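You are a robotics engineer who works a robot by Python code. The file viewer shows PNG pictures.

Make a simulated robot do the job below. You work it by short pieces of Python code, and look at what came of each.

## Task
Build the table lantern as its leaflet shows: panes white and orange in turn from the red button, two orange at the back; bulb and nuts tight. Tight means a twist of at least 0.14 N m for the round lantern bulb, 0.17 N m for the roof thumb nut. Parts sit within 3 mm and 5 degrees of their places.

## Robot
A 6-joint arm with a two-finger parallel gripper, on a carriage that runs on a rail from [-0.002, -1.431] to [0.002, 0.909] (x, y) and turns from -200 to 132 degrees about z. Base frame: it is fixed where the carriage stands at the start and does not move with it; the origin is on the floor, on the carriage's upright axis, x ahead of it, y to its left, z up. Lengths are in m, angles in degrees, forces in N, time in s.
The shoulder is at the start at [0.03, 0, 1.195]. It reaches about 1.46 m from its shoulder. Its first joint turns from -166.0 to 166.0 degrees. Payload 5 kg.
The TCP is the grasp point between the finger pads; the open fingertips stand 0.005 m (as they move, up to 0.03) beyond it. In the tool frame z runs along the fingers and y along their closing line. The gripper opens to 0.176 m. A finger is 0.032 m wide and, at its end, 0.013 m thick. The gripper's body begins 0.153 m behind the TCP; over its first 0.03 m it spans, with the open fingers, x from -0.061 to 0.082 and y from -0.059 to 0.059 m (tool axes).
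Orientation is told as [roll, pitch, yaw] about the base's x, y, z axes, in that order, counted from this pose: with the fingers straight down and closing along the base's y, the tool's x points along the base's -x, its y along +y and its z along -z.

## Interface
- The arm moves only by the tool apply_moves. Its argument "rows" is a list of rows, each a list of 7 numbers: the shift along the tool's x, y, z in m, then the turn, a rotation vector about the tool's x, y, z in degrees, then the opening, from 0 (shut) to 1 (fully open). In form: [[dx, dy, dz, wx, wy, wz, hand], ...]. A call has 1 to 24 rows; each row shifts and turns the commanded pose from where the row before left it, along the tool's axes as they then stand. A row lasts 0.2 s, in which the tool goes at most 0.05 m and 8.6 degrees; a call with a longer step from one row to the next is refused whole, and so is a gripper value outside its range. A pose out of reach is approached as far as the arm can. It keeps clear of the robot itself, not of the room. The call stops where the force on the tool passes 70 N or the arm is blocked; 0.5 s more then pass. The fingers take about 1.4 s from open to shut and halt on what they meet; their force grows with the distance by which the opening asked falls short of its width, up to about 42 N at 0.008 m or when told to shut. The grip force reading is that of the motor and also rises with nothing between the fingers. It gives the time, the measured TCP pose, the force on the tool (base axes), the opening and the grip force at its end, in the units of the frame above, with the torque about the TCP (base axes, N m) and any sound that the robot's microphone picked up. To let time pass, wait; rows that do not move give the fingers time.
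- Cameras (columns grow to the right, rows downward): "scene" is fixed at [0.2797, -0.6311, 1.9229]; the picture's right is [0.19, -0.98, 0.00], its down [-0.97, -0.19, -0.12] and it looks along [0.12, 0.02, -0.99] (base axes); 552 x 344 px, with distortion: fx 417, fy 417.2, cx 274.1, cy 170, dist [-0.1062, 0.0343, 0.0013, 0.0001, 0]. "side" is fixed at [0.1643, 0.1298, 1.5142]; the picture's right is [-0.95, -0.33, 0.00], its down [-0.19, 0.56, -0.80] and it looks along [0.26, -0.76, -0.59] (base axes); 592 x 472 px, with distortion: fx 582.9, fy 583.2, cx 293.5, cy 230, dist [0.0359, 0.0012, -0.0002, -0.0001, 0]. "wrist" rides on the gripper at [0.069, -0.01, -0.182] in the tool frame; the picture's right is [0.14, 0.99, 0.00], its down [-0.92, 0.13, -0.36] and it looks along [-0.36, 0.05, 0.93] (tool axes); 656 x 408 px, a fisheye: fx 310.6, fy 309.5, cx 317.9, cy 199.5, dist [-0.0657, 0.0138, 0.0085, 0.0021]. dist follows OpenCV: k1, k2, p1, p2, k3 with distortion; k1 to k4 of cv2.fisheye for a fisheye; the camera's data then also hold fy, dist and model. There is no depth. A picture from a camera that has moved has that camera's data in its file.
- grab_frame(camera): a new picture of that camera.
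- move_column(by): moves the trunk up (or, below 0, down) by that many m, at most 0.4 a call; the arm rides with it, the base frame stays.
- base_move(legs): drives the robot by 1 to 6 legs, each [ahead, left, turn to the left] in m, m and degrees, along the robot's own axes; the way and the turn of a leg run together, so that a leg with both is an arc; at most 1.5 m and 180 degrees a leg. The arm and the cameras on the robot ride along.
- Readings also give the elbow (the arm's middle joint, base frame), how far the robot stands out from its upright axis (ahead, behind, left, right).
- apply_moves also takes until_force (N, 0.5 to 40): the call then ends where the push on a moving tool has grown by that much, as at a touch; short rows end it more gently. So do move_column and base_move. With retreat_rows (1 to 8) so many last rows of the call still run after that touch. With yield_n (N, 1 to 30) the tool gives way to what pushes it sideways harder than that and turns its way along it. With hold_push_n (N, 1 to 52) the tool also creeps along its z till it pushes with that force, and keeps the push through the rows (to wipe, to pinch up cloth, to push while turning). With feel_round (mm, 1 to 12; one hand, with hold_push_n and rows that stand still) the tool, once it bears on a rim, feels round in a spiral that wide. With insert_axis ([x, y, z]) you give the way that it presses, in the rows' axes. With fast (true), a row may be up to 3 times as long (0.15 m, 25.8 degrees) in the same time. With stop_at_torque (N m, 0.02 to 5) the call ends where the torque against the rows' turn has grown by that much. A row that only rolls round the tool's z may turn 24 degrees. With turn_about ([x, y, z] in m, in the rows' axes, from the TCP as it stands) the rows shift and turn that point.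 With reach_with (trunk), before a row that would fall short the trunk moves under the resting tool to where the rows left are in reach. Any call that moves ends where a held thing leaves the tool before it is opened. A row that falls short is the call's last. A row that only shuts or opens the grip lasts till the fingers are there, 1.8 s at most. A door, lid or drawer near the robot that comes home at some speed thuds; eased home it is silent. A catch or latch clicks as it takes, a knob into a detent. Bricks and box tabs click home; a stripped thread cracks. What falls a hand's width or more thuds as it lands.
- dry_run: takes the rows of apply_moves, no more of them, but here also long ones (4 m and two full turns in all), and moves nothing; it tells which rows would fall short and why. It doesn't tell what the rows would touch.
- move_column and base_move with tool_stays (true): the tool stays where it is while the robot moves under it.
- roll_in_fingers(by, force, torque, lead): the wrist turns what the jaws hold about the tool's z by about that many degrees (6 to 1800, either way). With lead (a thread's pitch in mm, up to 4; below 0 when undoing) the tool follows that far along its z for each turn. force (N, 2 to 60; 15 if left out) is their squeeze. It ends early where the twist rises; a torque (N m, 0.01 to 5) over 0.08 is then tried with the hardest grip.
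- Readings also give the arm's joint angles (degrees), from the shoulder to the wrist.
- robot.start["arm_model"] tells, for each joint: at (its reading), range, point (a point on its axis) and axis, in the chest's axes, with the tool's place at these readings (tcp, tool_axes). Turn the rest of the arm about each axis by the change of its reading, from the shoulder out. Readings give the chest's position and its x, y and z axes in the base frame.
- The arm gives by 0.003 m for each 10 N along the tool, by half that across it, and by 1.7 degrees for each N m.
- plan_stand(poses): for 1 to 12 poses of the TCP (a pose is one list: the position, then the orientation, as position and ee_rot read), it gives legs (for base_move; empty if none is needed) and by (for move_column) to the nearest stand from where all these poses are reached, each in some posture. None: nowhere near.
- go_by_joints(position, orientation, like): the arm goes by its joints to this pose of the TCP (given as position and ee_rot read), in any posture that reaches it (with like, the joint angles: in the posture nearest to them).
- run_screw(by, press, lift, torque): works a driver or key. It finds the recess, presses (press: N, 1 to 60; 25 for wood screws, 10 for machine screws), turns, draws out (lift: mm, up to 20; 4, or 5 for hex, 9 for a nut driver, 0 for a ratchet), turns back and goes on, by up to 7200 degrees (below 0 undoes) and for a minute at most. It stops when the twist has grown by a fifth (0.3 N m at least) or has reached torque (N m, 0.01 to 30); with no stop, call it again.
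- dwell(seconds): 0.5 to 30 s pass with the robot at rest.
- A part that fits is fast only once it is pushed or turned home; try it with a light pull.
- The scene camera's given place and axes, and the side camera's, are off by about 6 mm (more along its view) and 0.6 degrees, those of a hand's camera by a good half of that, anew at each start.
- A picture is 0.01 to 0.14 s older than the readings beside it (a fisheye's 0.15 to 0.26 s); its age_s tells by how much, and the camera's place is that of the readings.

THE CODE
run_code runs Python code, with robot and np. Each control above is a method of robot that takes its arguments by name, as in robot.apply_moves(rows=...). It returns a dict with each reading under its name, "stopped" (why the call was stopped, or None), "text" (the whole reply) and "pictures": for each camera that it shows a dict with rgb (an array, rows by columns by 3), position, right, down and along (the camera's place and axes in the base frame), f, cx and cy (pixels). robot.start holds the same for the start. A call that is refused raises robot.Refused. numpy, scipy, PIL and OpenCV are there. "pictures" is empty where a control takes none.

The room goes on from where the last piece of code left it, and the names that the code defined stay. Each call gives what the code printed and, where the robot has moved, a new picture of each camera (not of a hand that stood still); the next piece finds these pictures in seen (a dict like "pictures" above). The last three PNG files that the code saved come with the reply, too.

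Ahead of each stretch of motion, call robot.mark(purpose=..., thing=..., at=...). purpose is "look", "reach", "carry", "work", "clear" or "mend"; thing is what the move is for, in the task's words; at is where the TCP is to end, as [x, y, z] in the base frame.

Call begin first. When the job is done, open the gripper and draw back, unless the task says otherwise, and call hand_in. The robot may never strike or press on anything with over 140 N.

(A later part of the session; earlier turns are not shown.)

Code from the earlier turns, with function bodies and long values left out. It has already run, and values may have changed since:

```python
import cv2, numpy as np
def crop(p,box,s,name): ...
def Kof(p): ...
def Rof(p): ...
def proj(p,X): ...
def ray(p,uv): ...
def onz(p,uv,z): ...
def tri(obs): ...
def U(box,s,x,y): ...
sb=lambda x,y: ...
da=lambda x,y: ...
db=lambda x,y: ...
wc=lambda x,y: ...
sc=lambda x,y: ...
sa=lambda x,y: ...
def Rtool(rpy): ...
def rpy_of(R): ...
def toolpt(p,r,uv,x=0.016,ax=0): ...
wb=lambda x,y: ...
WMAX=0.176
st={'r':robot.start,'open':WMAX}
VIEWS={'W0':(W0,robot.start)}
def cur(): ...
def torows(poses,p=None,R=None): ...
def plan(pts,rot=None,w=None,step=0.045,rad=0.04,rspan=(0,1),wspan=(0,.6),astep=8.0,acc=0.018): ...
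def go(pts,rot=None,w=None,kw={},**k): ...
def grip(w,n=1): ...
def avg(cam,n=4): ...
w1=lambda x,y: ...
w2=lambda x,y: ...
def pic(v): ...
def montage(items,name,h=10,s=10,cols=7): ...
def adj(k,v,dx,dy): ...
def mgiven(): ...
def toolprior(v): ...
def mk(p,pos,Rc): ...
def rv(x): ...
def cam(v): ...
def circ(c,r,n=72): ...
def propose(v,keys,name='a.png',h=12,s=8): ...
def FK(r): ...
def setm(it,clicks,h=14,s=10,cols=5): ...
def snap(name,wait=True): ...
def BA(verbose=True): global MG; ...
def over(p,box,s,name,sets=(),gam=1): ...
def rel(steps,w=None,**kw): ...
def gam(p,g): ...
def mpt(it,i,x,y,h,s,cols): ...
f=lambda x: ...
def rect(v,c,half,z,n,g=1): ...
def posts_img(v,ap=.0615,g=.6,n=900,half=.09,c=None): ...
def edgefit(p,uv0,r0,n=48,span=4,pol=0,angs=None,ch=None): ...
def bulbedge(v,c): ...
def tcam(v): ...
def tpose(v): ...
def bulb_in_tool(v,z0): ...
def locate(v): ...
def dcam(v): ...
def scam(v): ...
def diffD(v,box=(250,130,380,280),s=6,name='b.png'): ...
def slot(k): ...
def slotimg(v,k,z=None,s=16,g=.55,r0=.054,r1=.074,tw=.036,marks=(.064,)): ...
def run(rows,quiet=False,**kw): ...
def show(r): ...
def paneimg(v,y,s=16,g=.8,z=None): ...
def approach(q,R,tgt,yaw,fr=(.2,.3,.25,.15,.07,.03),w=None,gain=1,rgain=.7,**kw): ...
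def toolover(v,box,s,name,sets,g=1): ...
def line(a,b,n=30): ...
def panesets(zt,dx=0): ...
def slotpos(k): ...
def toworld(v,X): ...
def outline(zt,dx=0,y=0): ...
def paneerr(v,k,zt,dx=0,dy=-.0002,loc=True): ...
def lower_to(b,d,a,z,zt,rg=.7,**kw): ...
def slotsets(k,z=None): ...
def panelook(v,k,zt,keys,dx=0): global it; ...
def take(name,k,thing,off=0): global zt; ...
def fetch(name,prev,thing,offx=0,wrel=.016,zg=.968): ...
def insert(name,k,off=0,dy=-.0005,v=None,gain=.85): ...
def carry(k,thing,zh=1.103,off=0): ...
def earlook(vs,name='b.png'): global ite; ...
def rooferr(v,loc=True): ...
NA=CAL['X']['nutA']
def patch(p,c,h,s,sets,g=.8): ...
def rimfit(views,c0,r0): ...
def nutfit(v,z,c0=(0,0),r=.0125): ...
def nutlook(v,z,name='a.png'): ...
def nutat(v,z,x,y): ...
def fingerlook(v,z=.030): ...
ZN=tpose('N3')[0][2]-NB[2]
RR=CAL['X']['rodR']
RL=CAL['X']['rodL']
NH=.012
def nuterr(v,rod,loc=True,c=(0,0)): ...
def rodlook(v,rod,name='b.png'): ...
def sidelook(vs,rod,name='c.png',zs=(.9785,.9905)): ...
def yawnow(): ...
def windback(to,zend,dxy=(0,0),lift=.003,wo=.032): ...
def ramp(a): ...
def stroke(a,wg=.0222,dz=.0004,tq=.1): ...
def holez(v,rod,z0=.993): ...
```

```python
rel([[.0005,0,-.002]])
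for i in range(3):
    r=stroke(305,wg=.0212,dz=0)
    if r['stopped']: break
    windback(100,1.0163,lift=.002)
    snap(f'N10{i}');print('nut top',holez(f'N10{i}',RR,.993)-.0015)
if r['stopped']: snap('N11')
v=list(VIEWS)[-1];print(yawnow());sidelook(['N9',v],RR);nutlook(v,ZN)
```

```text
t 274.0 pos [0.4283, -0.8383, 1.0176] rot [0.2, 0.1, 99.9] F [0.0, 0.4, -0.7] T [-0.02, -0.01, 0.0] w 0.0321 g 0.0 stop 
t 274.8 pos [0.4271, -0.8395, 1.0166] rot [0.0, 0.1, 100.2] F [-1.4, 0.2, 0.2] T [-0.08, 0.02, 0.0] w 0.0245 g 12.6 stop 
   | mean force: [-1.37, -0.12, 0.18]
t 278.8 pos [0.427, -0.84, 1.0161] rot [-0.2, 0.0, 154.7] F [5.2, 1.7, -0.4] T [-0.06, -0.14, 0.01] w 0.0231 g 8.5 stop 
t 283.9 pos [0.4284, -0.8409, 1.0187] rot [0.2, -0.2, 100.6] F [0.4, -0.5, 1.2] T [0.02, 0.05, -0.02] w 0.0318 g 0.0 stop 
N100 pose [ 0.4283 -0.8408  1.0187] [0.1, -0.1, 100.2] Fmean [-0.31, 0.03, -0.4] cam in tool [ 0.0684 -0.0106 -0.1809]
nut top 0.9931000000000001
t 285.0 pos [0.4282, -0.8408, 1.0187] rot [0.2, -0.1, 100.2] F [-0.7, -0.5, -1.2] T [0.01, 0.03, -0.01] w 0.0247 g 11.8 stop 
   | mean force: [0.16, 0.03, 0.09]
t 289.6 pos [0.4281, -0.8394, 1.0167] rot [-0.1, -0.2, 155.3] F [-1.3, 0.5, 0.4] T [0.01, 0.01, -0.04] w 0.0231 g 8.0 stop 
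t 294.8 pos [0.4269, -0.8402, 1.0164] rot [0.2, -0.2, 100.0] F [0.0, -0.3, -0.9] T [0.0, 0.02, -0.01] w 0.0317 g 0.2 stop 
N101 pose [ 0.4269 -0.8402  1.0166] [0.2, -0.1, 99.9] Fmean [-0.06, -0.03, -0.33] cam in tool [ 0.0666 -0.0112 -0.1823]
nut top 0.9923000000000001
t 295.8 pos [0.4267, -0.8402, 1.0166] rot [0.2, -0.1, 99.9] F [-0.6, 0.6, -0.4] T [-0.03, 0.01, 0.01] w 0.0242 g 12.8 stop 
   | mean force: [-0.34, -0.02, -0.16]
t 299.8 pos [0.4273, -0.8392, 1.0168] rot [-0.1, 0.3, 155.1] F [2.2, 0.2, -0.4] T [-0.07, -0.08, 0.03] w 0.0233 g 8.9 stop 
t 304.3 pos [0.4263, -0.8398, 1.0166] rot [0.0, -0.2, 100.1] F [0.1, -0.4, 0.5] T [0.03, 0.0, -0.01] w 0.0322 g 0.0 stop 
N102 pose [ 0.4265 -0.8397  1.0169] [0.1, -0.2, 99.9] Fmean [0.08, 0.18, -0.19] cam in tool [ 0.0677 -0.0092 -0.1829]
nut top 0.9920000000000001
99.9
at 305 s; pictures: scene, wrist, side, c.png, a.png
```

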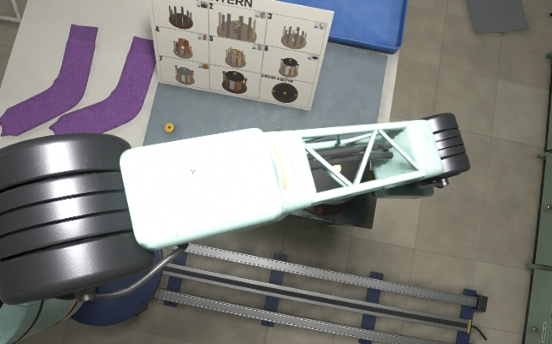

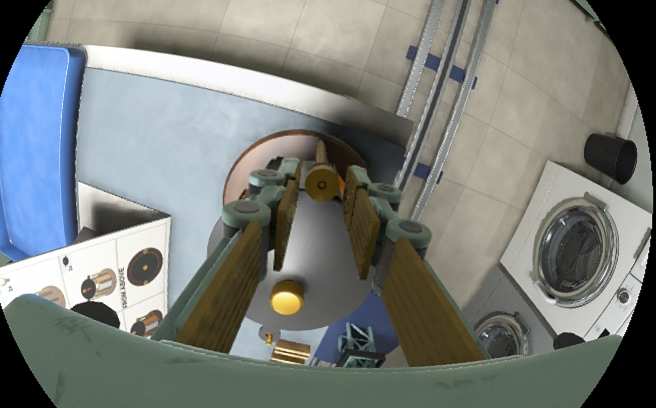

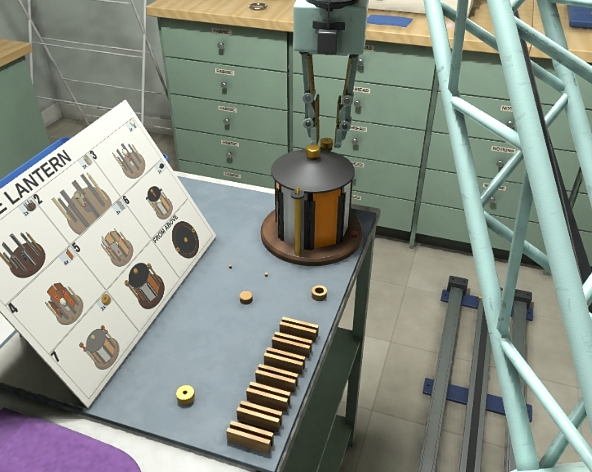

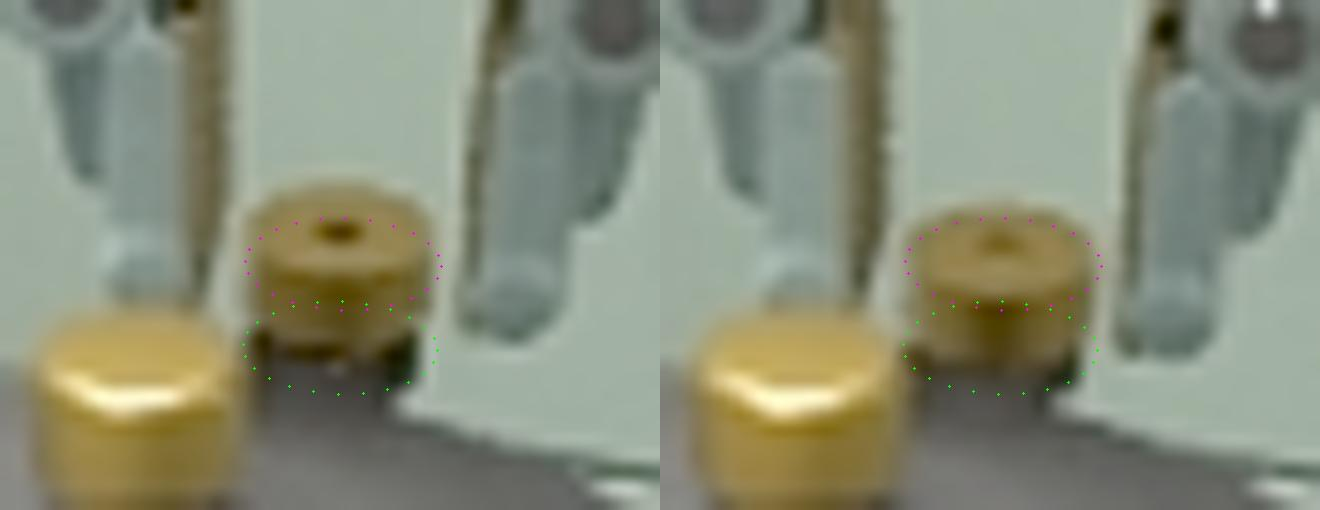

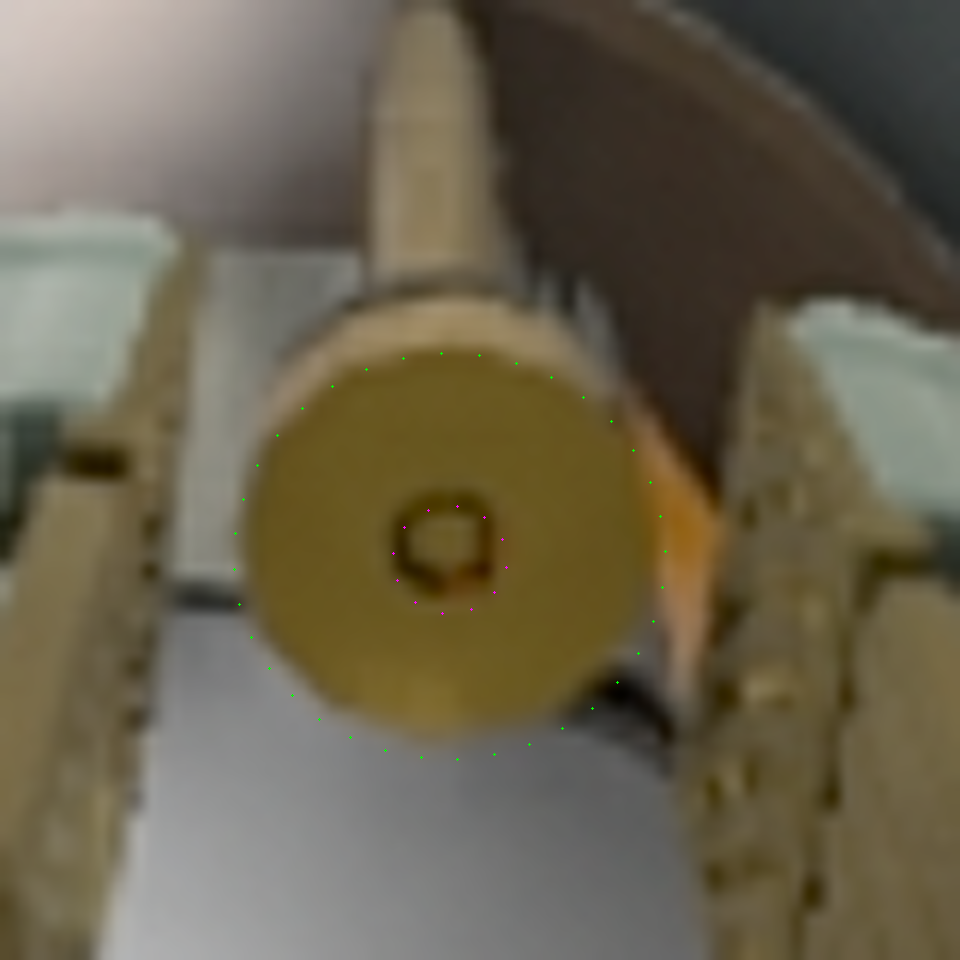

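```python
for i in range(2):
    r=stroke(305,wg=.0212,dz=0.0003)
    if r['stopped']: break
    windback(100,1.0158,lift=.002)
snap('N11')
print(yawnow());sidelook(['N102','N11'],RR);nutlook('N11',ZN)
```

```text
t 305.5 pos [0.4266, -0.8397, 1.0168] rot [0.0, -0.2, 99.9] F [0.7, -0.4, 0.1] T [0.03, -0.06, 0.0] w 0.0242 g 11.7 stop 
   | mean force: [0.16, -0.01, 0.29]
t 306.4 pos [0.4266, -0.8397, 1.0168] rot [-0.2, -0.2, 93.4] F [0.1, -0.2, -0.4] T [0.0, 0.02, 0.07] w 0.0242 g 12.9 stop stopped in row 2: the torque grew by the amount asked; the commanded pose is now the measu
N11 pose [ 0.4266 -0.8397  1.0168] [-0.2, -0.2, 93.4] Fmean [0.04, -0.33, 0.0] cam in tool [ 0.0677 -0.0099 -0.1832]
93.4
at 307 s; pictures: scene, wrist, side, c.png, a.png
```

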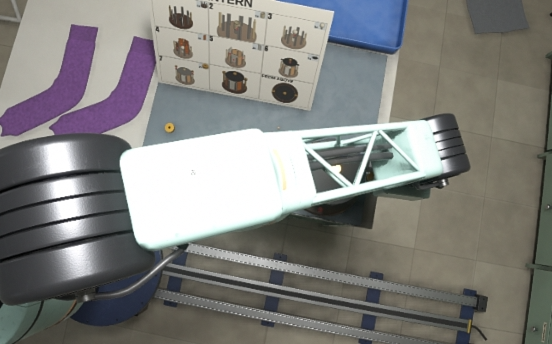

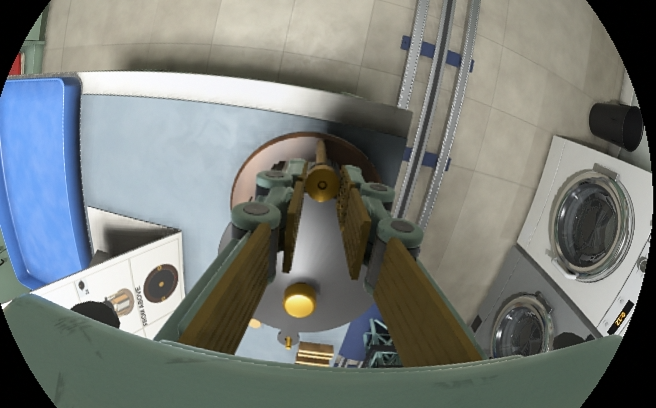

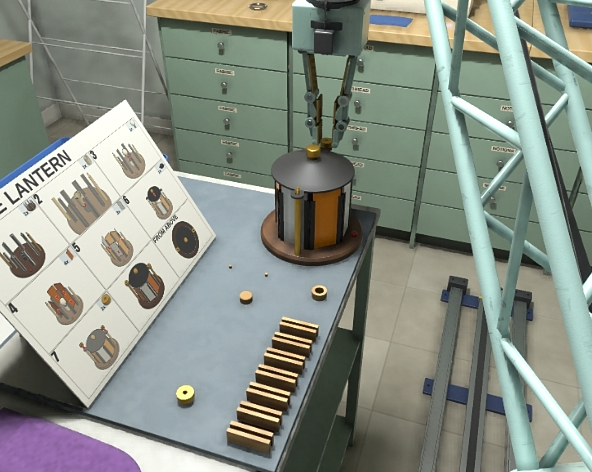

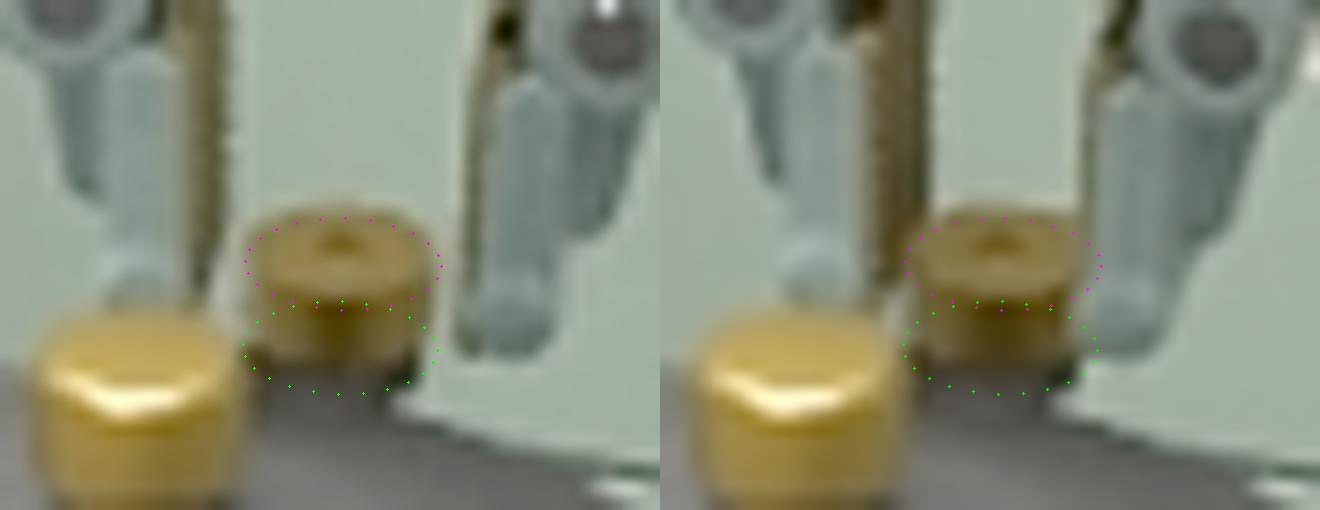

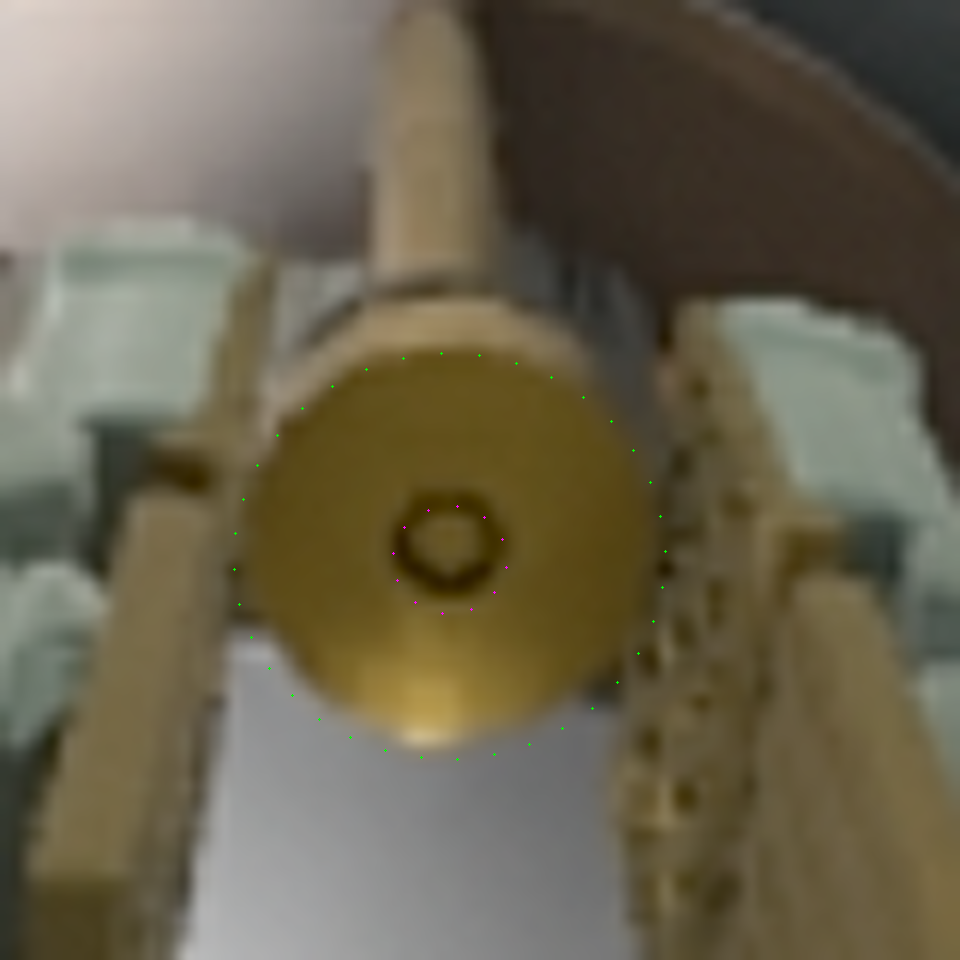

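```python
print(st['r']['wrist_torque'])
r=grip(0)
r=run([[0,0,0,0,0,2,0]]*20,stop_at_torque=.18)
print(r['text'])
r=robot.dwell(seconds=.5);st['r']=r;show(r)
```

```text
[-0.01, -0.02, 0.05]
t 307.4 pos [0.4266, -0.8397, 1.0168] rot [-0.2, -0.2, 93.4] F [-0.2, 0.3, 1.1] T [-0.01, 0.01, 0.03] w 0.0237 g 39.5 stop 
   | mean force: [-0.12, -0.44, -0.18]
t 308.8 pos [0.4267, -0.8399, 1.0167] rot [-0.1, -0.3, 88.9] F [-0.2, 1.0, -0.2] T [0.0, -0.03, 0.04] w 0.0237 g 38.9 stop stopped in row 3: the torque grew by the amount asked; the commanded pose is now the measu
time: 308.8
position: [0.4267, -0.8399, 1.0167]
ee_rot: [-0.1, -0.3, 88.9]
contact_force: [-0.2, 1.0, -0.2]
wrist_torque: [0.0, -0.03, 0.04]
gripper_width: 0.0237
grip_force: 38.9
joint angles: [64.8, 49.2, 0.0, 76.2, 0.3, 54.9, -153.7]
elbow: [0.2505, -0.4719, 1.5839]
joints allow a turn about the tool's z of: [320.0, -10.0]
trunk travel left (down, up): [-0.162, 0.188]
robot x, y, heading: [-0.0002, 0.0011, 0.1]
stands out: [0.49, 0.247, 1.139, 1.661]
chest position: [-0.0002, 0.0002, 1.195]
chest axes: [[1.0, 0.0, 0.0], [0.0, 1.0, 0.0], [0.0, 0.0, 1.0]]
stopped in row 3: the torque grew by the amount asked; the commanded pose is now the measured one
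t 309.3 pos [0.4267, -0.8399, 1.0167] rot [-0.1, -0.3, 88.9] F [0.0, 0.9, -1.4] T [0.01, -0.02, 0.0] w 0.0237 g 39.1 stop 
   | mean force: [0.19, 0.37, 0.14]
at 309 s; pictures: scene, wrist, side
```

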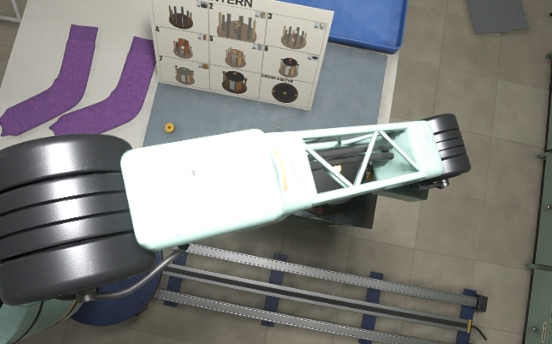

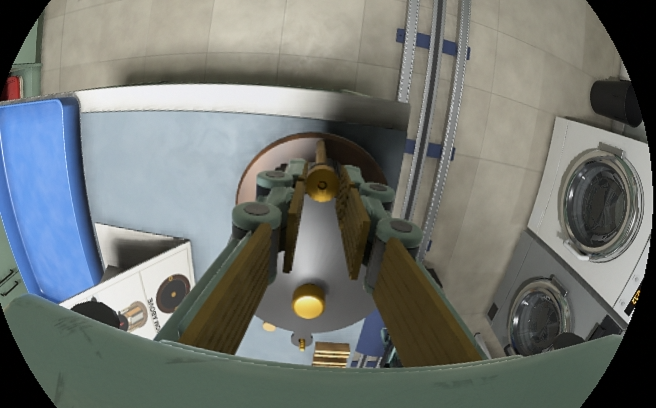

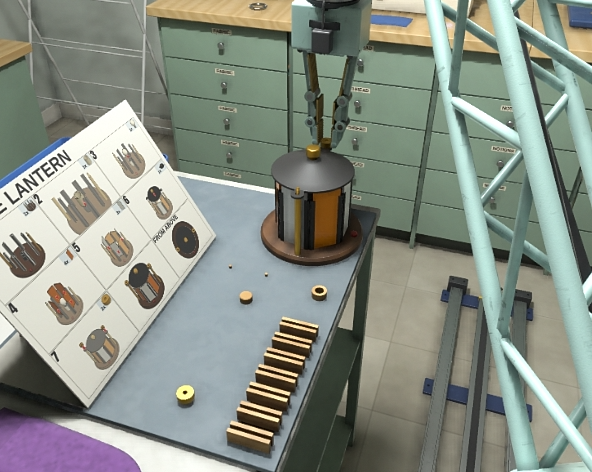

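```python
r=run([[0,0,0,0,0,.5,0]]*2+[[0,0,0,0,0,0,0]])
r=robot.dwell(seconds=.5);st['r']=r;show(r)
```

```text
t 310.0 pos [0.4267, -0.8398, 1.0167] rot [-0.1, -0.4, 88.0] F [1.6, -2.4, 0.1] T [0.01, 0.01, 0.19] w 0.0237 g 38.5 stop 
t 310.5 pos [0.4267, -0.8398, 1.0167] rot [-0.1, -0.4, 87.9] F [2.3, -3.3, 1.2] T [-0.06, 0.01, 0.11] w 0.0237 g 38.9 stop 
   | mean force: [1.62, -2.99, -0.04]
at 311 s; pictures: scene, wrist, side
```

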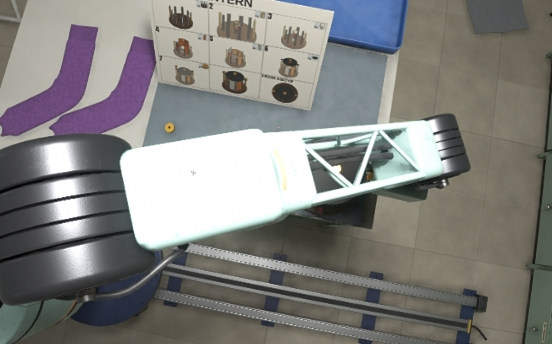

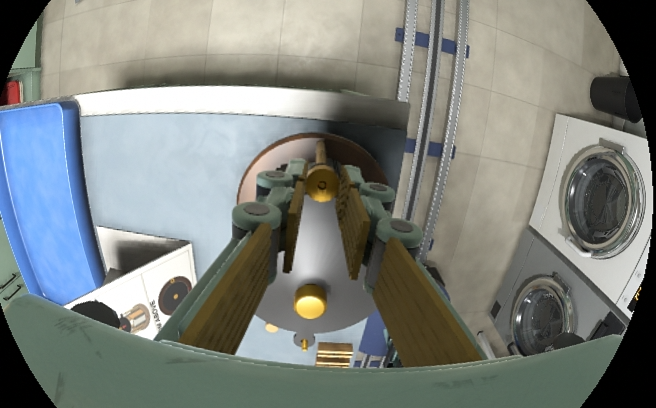

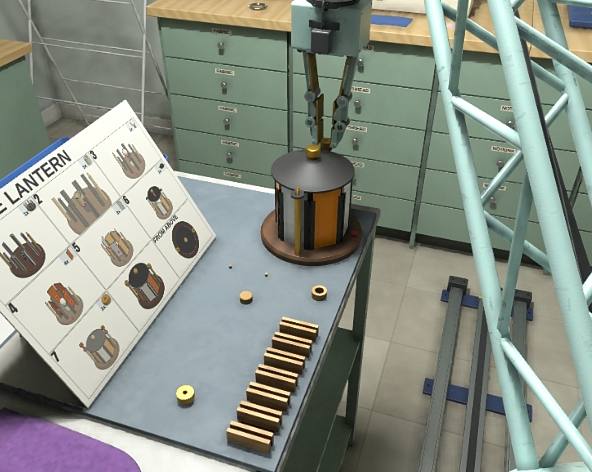

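```python
r=robot.roll_in_fingers(by=40,force=40,torque=0.25,lead=1.0);st['r']=r;show(r);st['open']=r['gripper_width']
snap('N12');sidelook(['N102','N12'],RR);nutlook('N12',ZN);diffD('N12')
```

```text
t 316.5 pos [0.4267, -0.8399, 1.0167] rot [-0.2, -0.4, 80.0] F [0.8, -0.2, 0.1] T [-0.02, 0.01, 0.01] w 0.0359 g 0.1 stop the twist at the wrist rose to the torque asked for
   | mean force: [0.39, 0.37, -0.35]
   | fingers rolled: 2.0
   | strokes: 2
N12 pose [ 0.4267 -0.8399  1.0167] [-0.2, -0.4, 80.1] Fmean [0.15, 0.1, -0.03] cam in tool [ 0.0678 -0.0115 -0.1823]
at 317 s; pictures: scene, wrist, side, c.png, a.png, b.png
```

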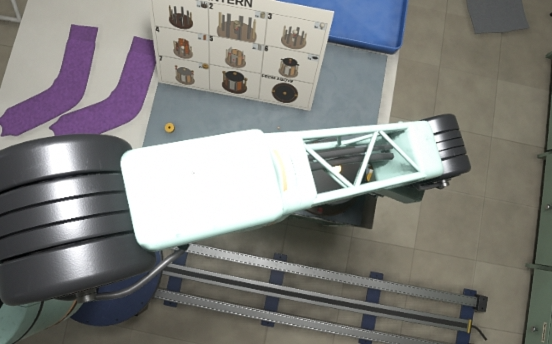

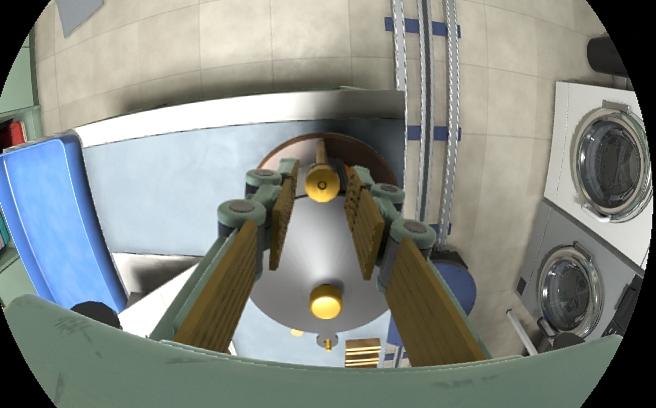

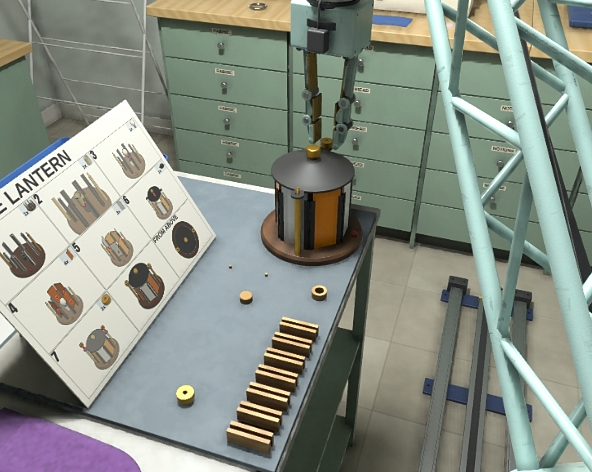

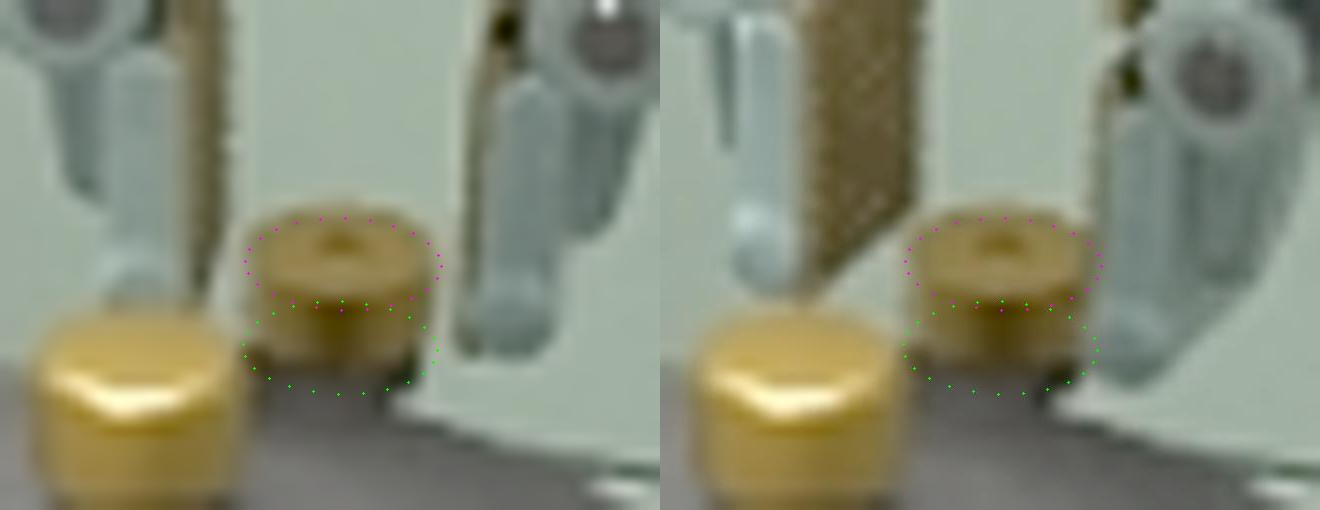

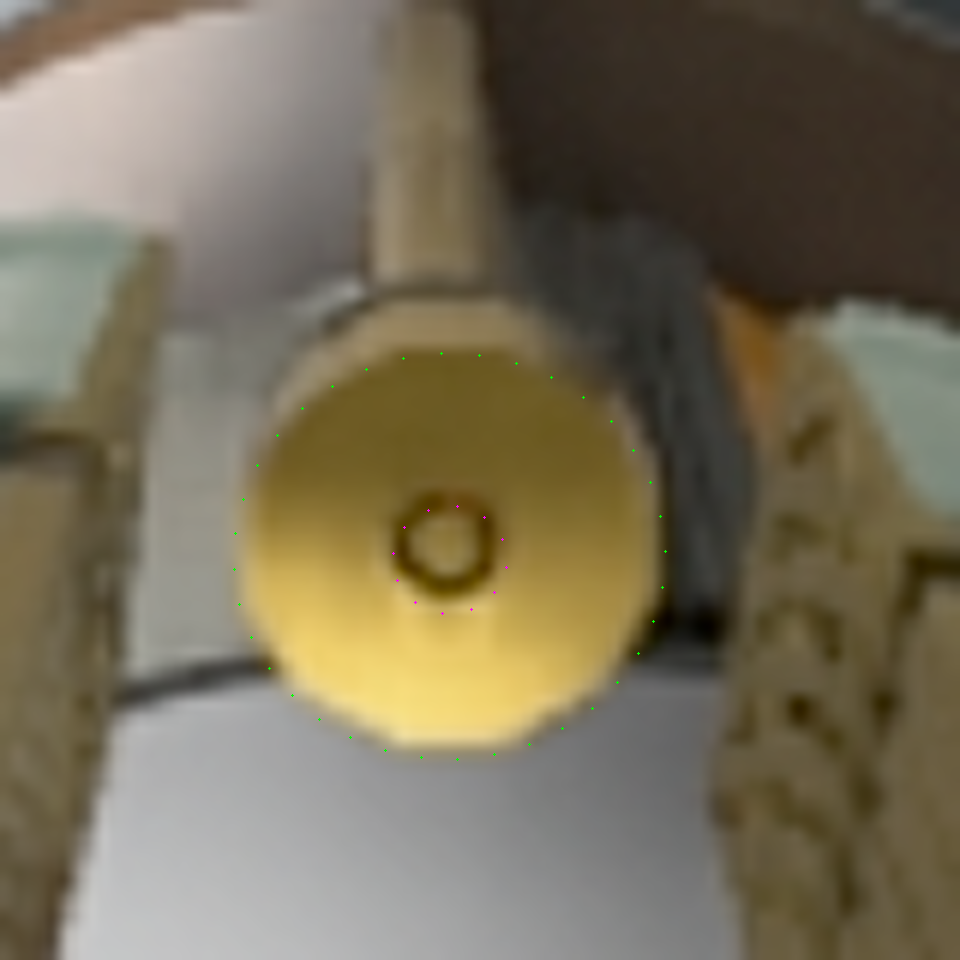

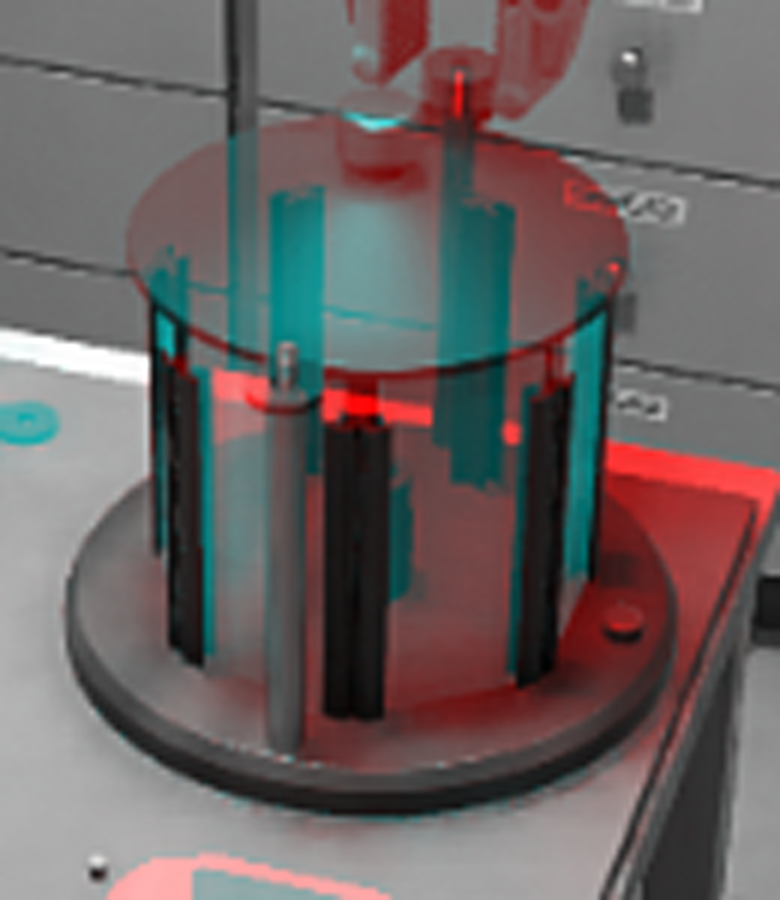

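```python
q,R=cur()
robot.mark(purpose='reach',thing='roof thumb nut',at=[float(NA[0]),float(NA[1]),.867])
go([[q[0],q[1],1.088],[.45,-.63,1.078],[*NA[:2],.95],[*NA[:2],.893]],rot=100,w=.042,rad=.035,rspan=(.15,.85),wspan=(.12,1),acc=.012)
snap('M1');nutlook('M1',tpose('M1')[0][2]-NA[2])
```

```text
t 321.0 pos [0.481, -0.3209, 0.8906] rot [0.2, 0.2, 100.0] F [0.3, 0.0, -1.3] T [0.04, 0.03, 0.02] w 0.0418 g 0.0 stop 
M1 pose [ 0.482  -0.3198  0.8922] [0.1, 0.2, 100.0] Fmean [-0.33, -0.16, 0.31] cam in tool [ 0.0696 -0.0092 -0.1826]
at 321 s; pictures: scene, wrist, side, a.png
```

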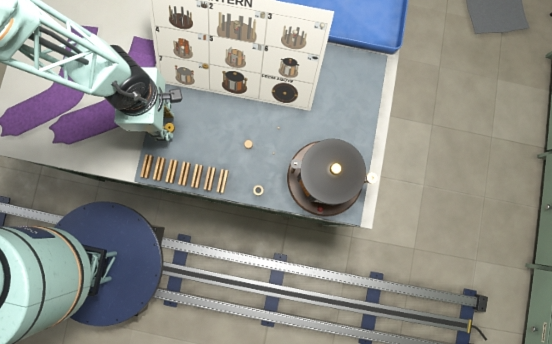

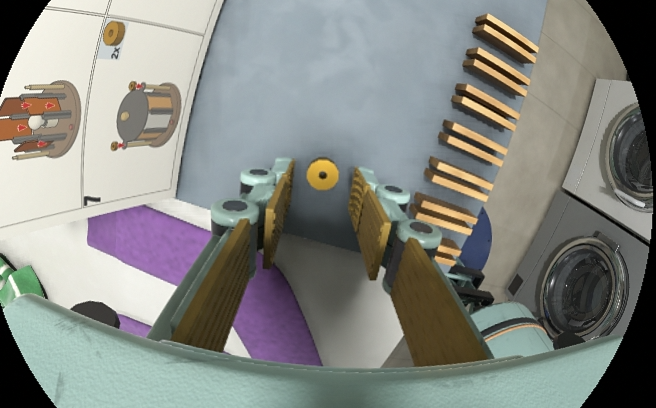

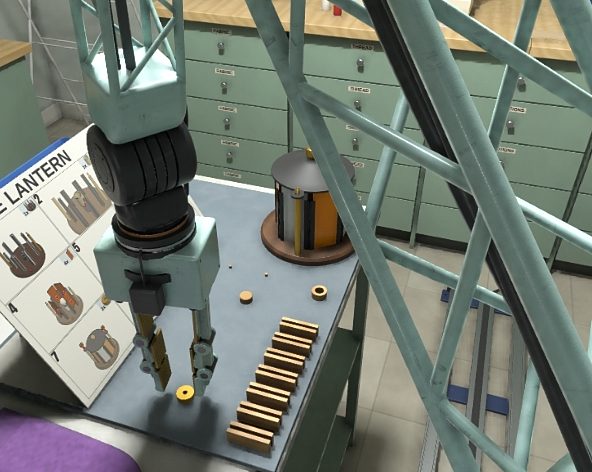

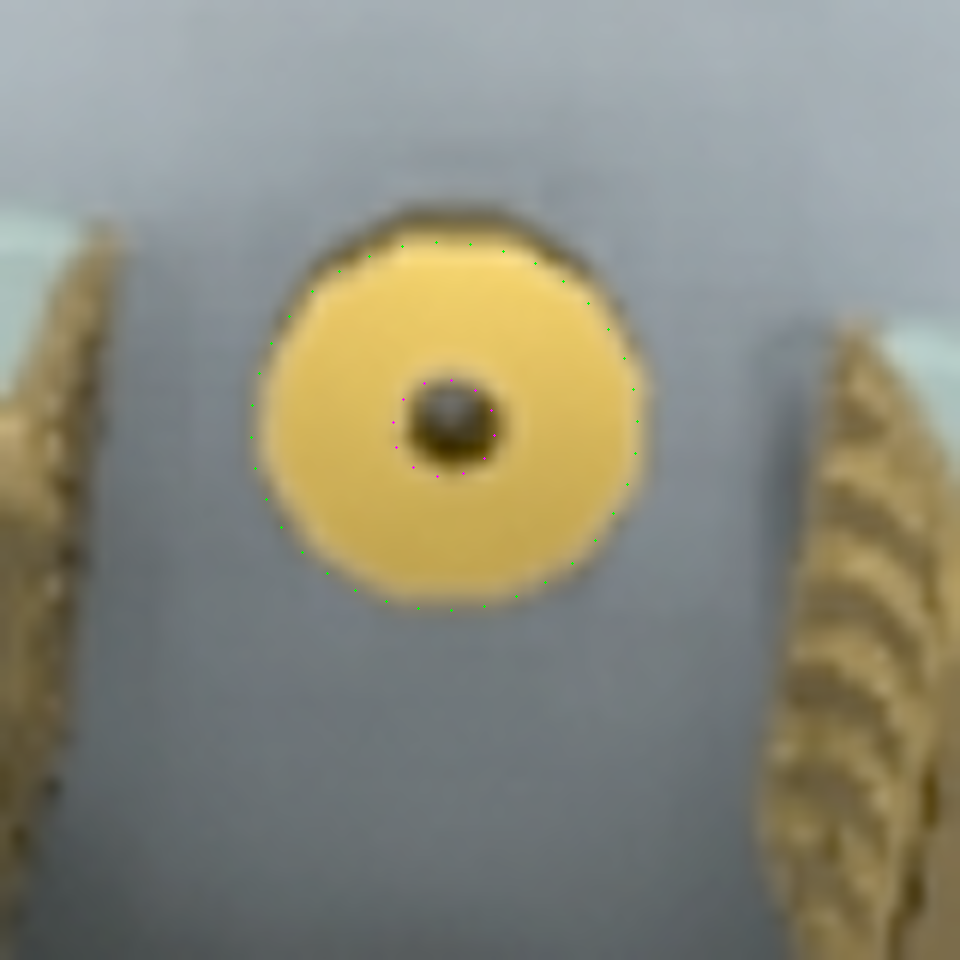

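```python
q,R=tpose('M1');d=nutat('M1',q[2]-NA[2],455,423)
approach(q,R,[q[0]+d[0],q[1]+d[1],.8662],100,fr=(.12,.18,.3,.22,.12,.06),gain=.75,w=.036,until_force=4)
snap('M2');nutlook('M2',tpose('M2')[0][2]-NA[2])
```

```text
nut in tool [0.0005 0.0007 0.0485] world offset [-0.0006 -0.0008 -0.0485]
t 323.1 pos [0.4805, -0.3197, 0.8693] rot [0.1, -0.3, 100.0] F [-0.2, -0.9, -0.1] T [0.0, -0.02, -0.01] w 0.0359 g 0.1 stop 
M2 pose [ 0.4805 -0.3197  0.8691] [0.1, -0.3, 100.0] Fmean [-0.22, 0.34, -0.08] cam in tool [ 0.0693 -0.01   -0.1832]
at 324 s; pictures: scene, wrist, side, a.png
```

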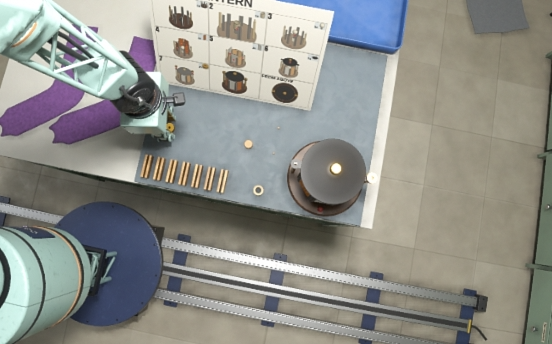

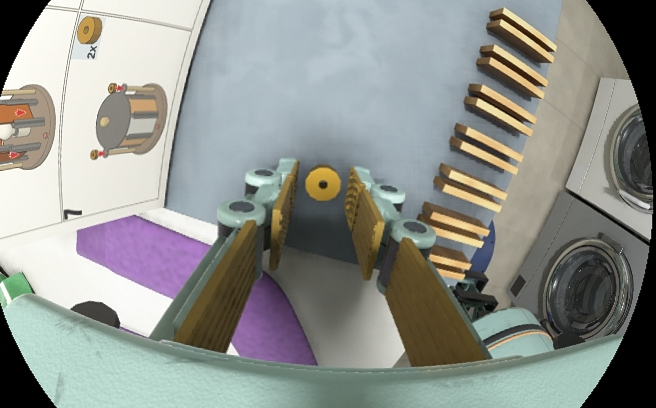

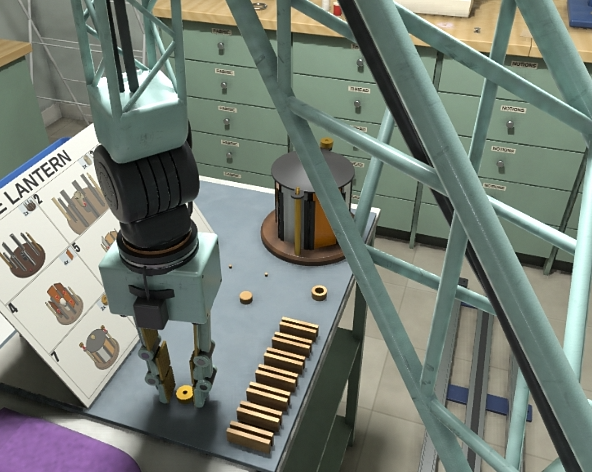

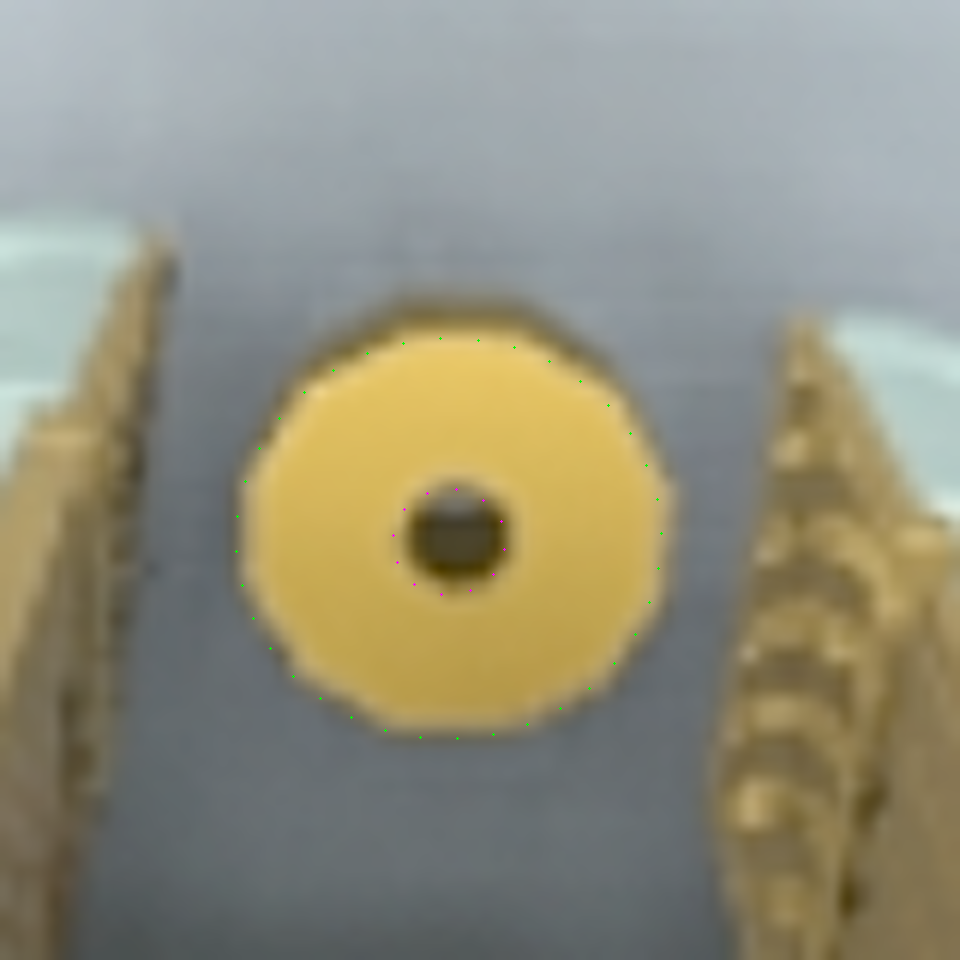

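```python
q,R=tpose('M2');d=nutat('M2',q[2]-NA[2],458,535)
run([[*(R.T@[*(d*.6),-.0025]),0,0,0,.036/WMAX],[0,0,0,0,0,0,.019/WMAX]])
snap('M3');ZN=tpose('M3')[0][2]-NA[2];print('ZN',ZN)
assert .021<st['r']['gripper_width']<.028
robot.mark(purpose='carry',thing='roof thumb nut',at=[float(RL[0]),float(RL[1]),1.018])
go([[q[0],q[1]-.003,.94],[.445,-.55,1.062],[*RL[:2],1.068],[*RL[:2],.991+.009+NH+ZN]],rot=100,rad=.03,acc=.012)
snap('M4');it=propose('M4',['button','ring','disc','ball1','ball2']);montage(it,'a.png',h=14,s=10,cols=5);nutlook('M4',ZN,'b.png');nuterr('M4',RL,False)
```

```text
nut in tool [0.0005 0.0005 0.0256] world offset [-0.0005 -0.0005 -0.0256]
t 325.0 pos [0.4817, -0.3218, 0.8654] rot [0.1, -0.3, 100.0] F [1.1, 0.4, -0.7] T [-0.01, 0.03, -0.03] w 0.0232 g 15.7 stop 
M3 pose [ 0.4817 -0.3218  0.8654] [0.1, -0.3, 100.0] Fmean [-0.31, -0.2, -0.13] cam in tool [ 0.067  -0.0092 -0.1822]
ZN 0.021528920795261475
t 328.7 pos [0.4261, -0.6604, 1.0356] rot [-0.1, 0.0, 100.0] F [0.9, 0.7, -0.9] T [0.0, 0.0, 0.01] w 0.0232 g 15.7 stop 
M4 pose [ 0.4263 -0.6605  1.0357] [-0.1, -0.1, 99.9] Fmean [0.15, 0.12, -0.53] cam in tool [ 0.0678 -0.0093 -0.1829]
nut foot [ 0.426  -0.6604  1.002 ] need [ 1.2371 -3.028 ]
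at 329 s; pictures: scene, wrist, side, a.png, b.png
```

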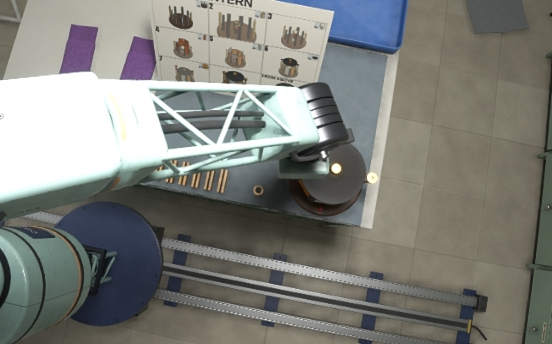

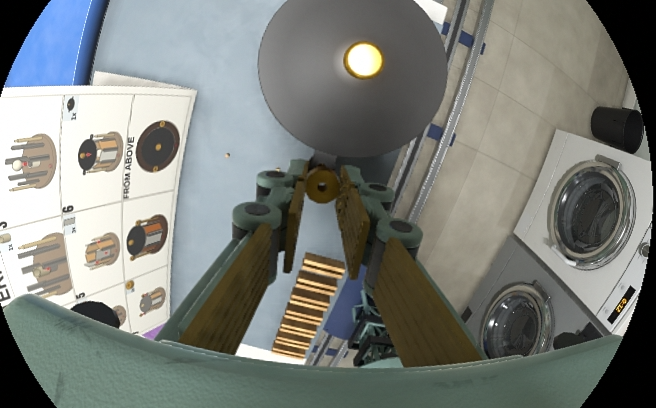

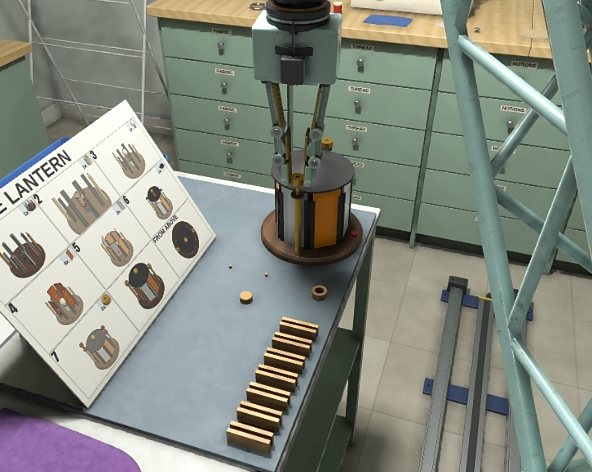

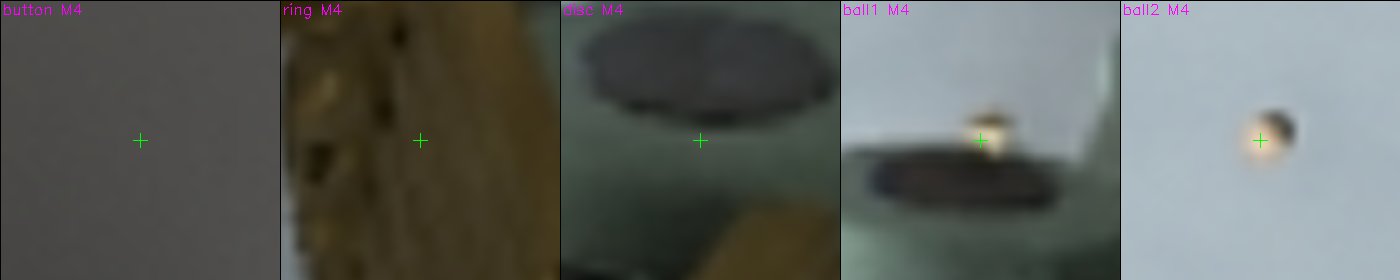

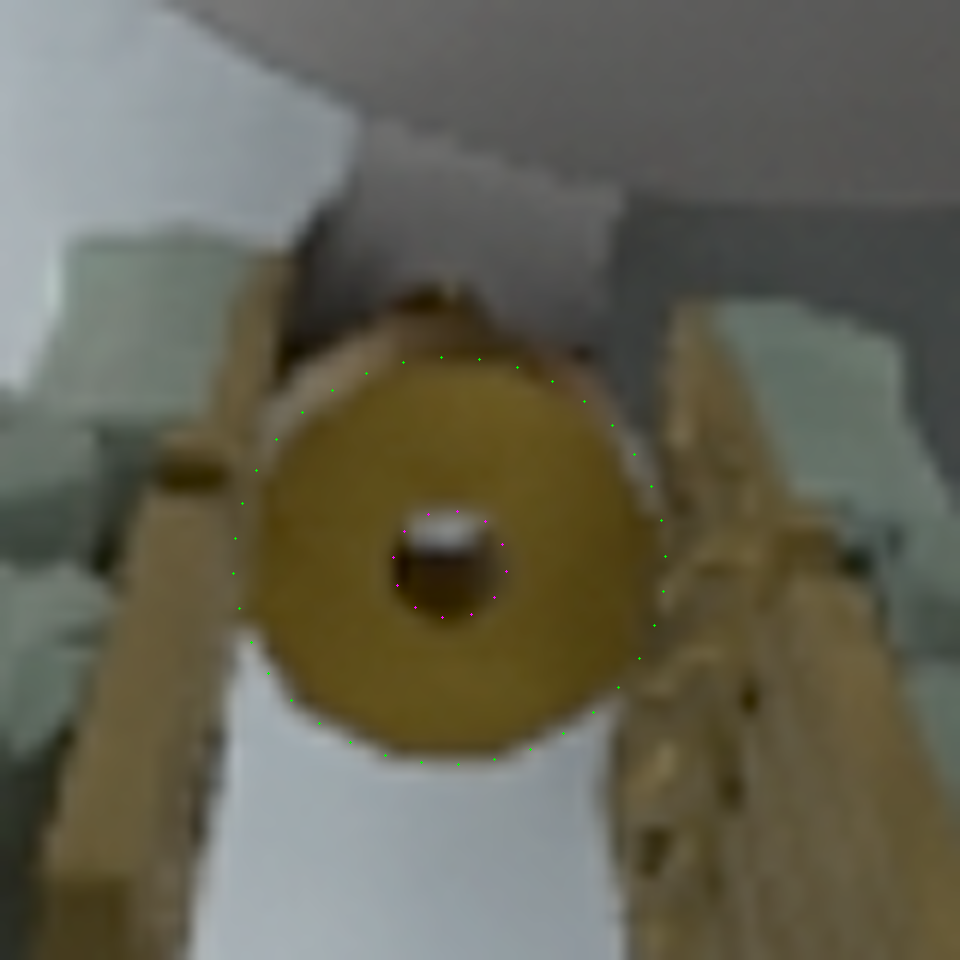

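```python
setm(it,[None,None,None,(988,141),(1265,144)])
b,d=nuterr('M4',RL);dz=.991+.003-b[2]
rel([[*(d*.4),dz*.3],[*(d*.4),dz*.3],[0,0,dz*.25],[0,0,dz*.15]])
snap('M5');it=propose('M5',['ball1','ball2','lBR']);montage(it,'a.png',h=14,s=10,cols=5);nuterr('M5',RL,False);rodlook('M5',RL)
```

```text
M4 true [ 0.4267 -0.6605  1.0356] [-0.0268 -0.0673 99.9705] rms 0.14876764769894654
nut foot [ 0.4267 -0.6605  1.002 ] need [ 0.5648 -2.9723]
t 330.5 pos [0.4269, -0.6644, 1.0267] rot [-0.1, -0.1, 99.9] F [1.5, 1.0, -0.5] T [0.0, -0.01, 0.02] w 0.0232 g 16.4 stop 
M5 pose [ 0.4269 -0.6645  1.0267] [-0.1, -0.1, 99.9] Fmean [-0.12, -0.35, 0.03] cam in tool [ 0.0669 -0.011  -0.1831]
nut foot [ 0.4273 -0.664   0.9931] need [-0.0385  0.5373]
at 331 s; pictures: scene, wrist, side, a.png, b.png, c.png
```

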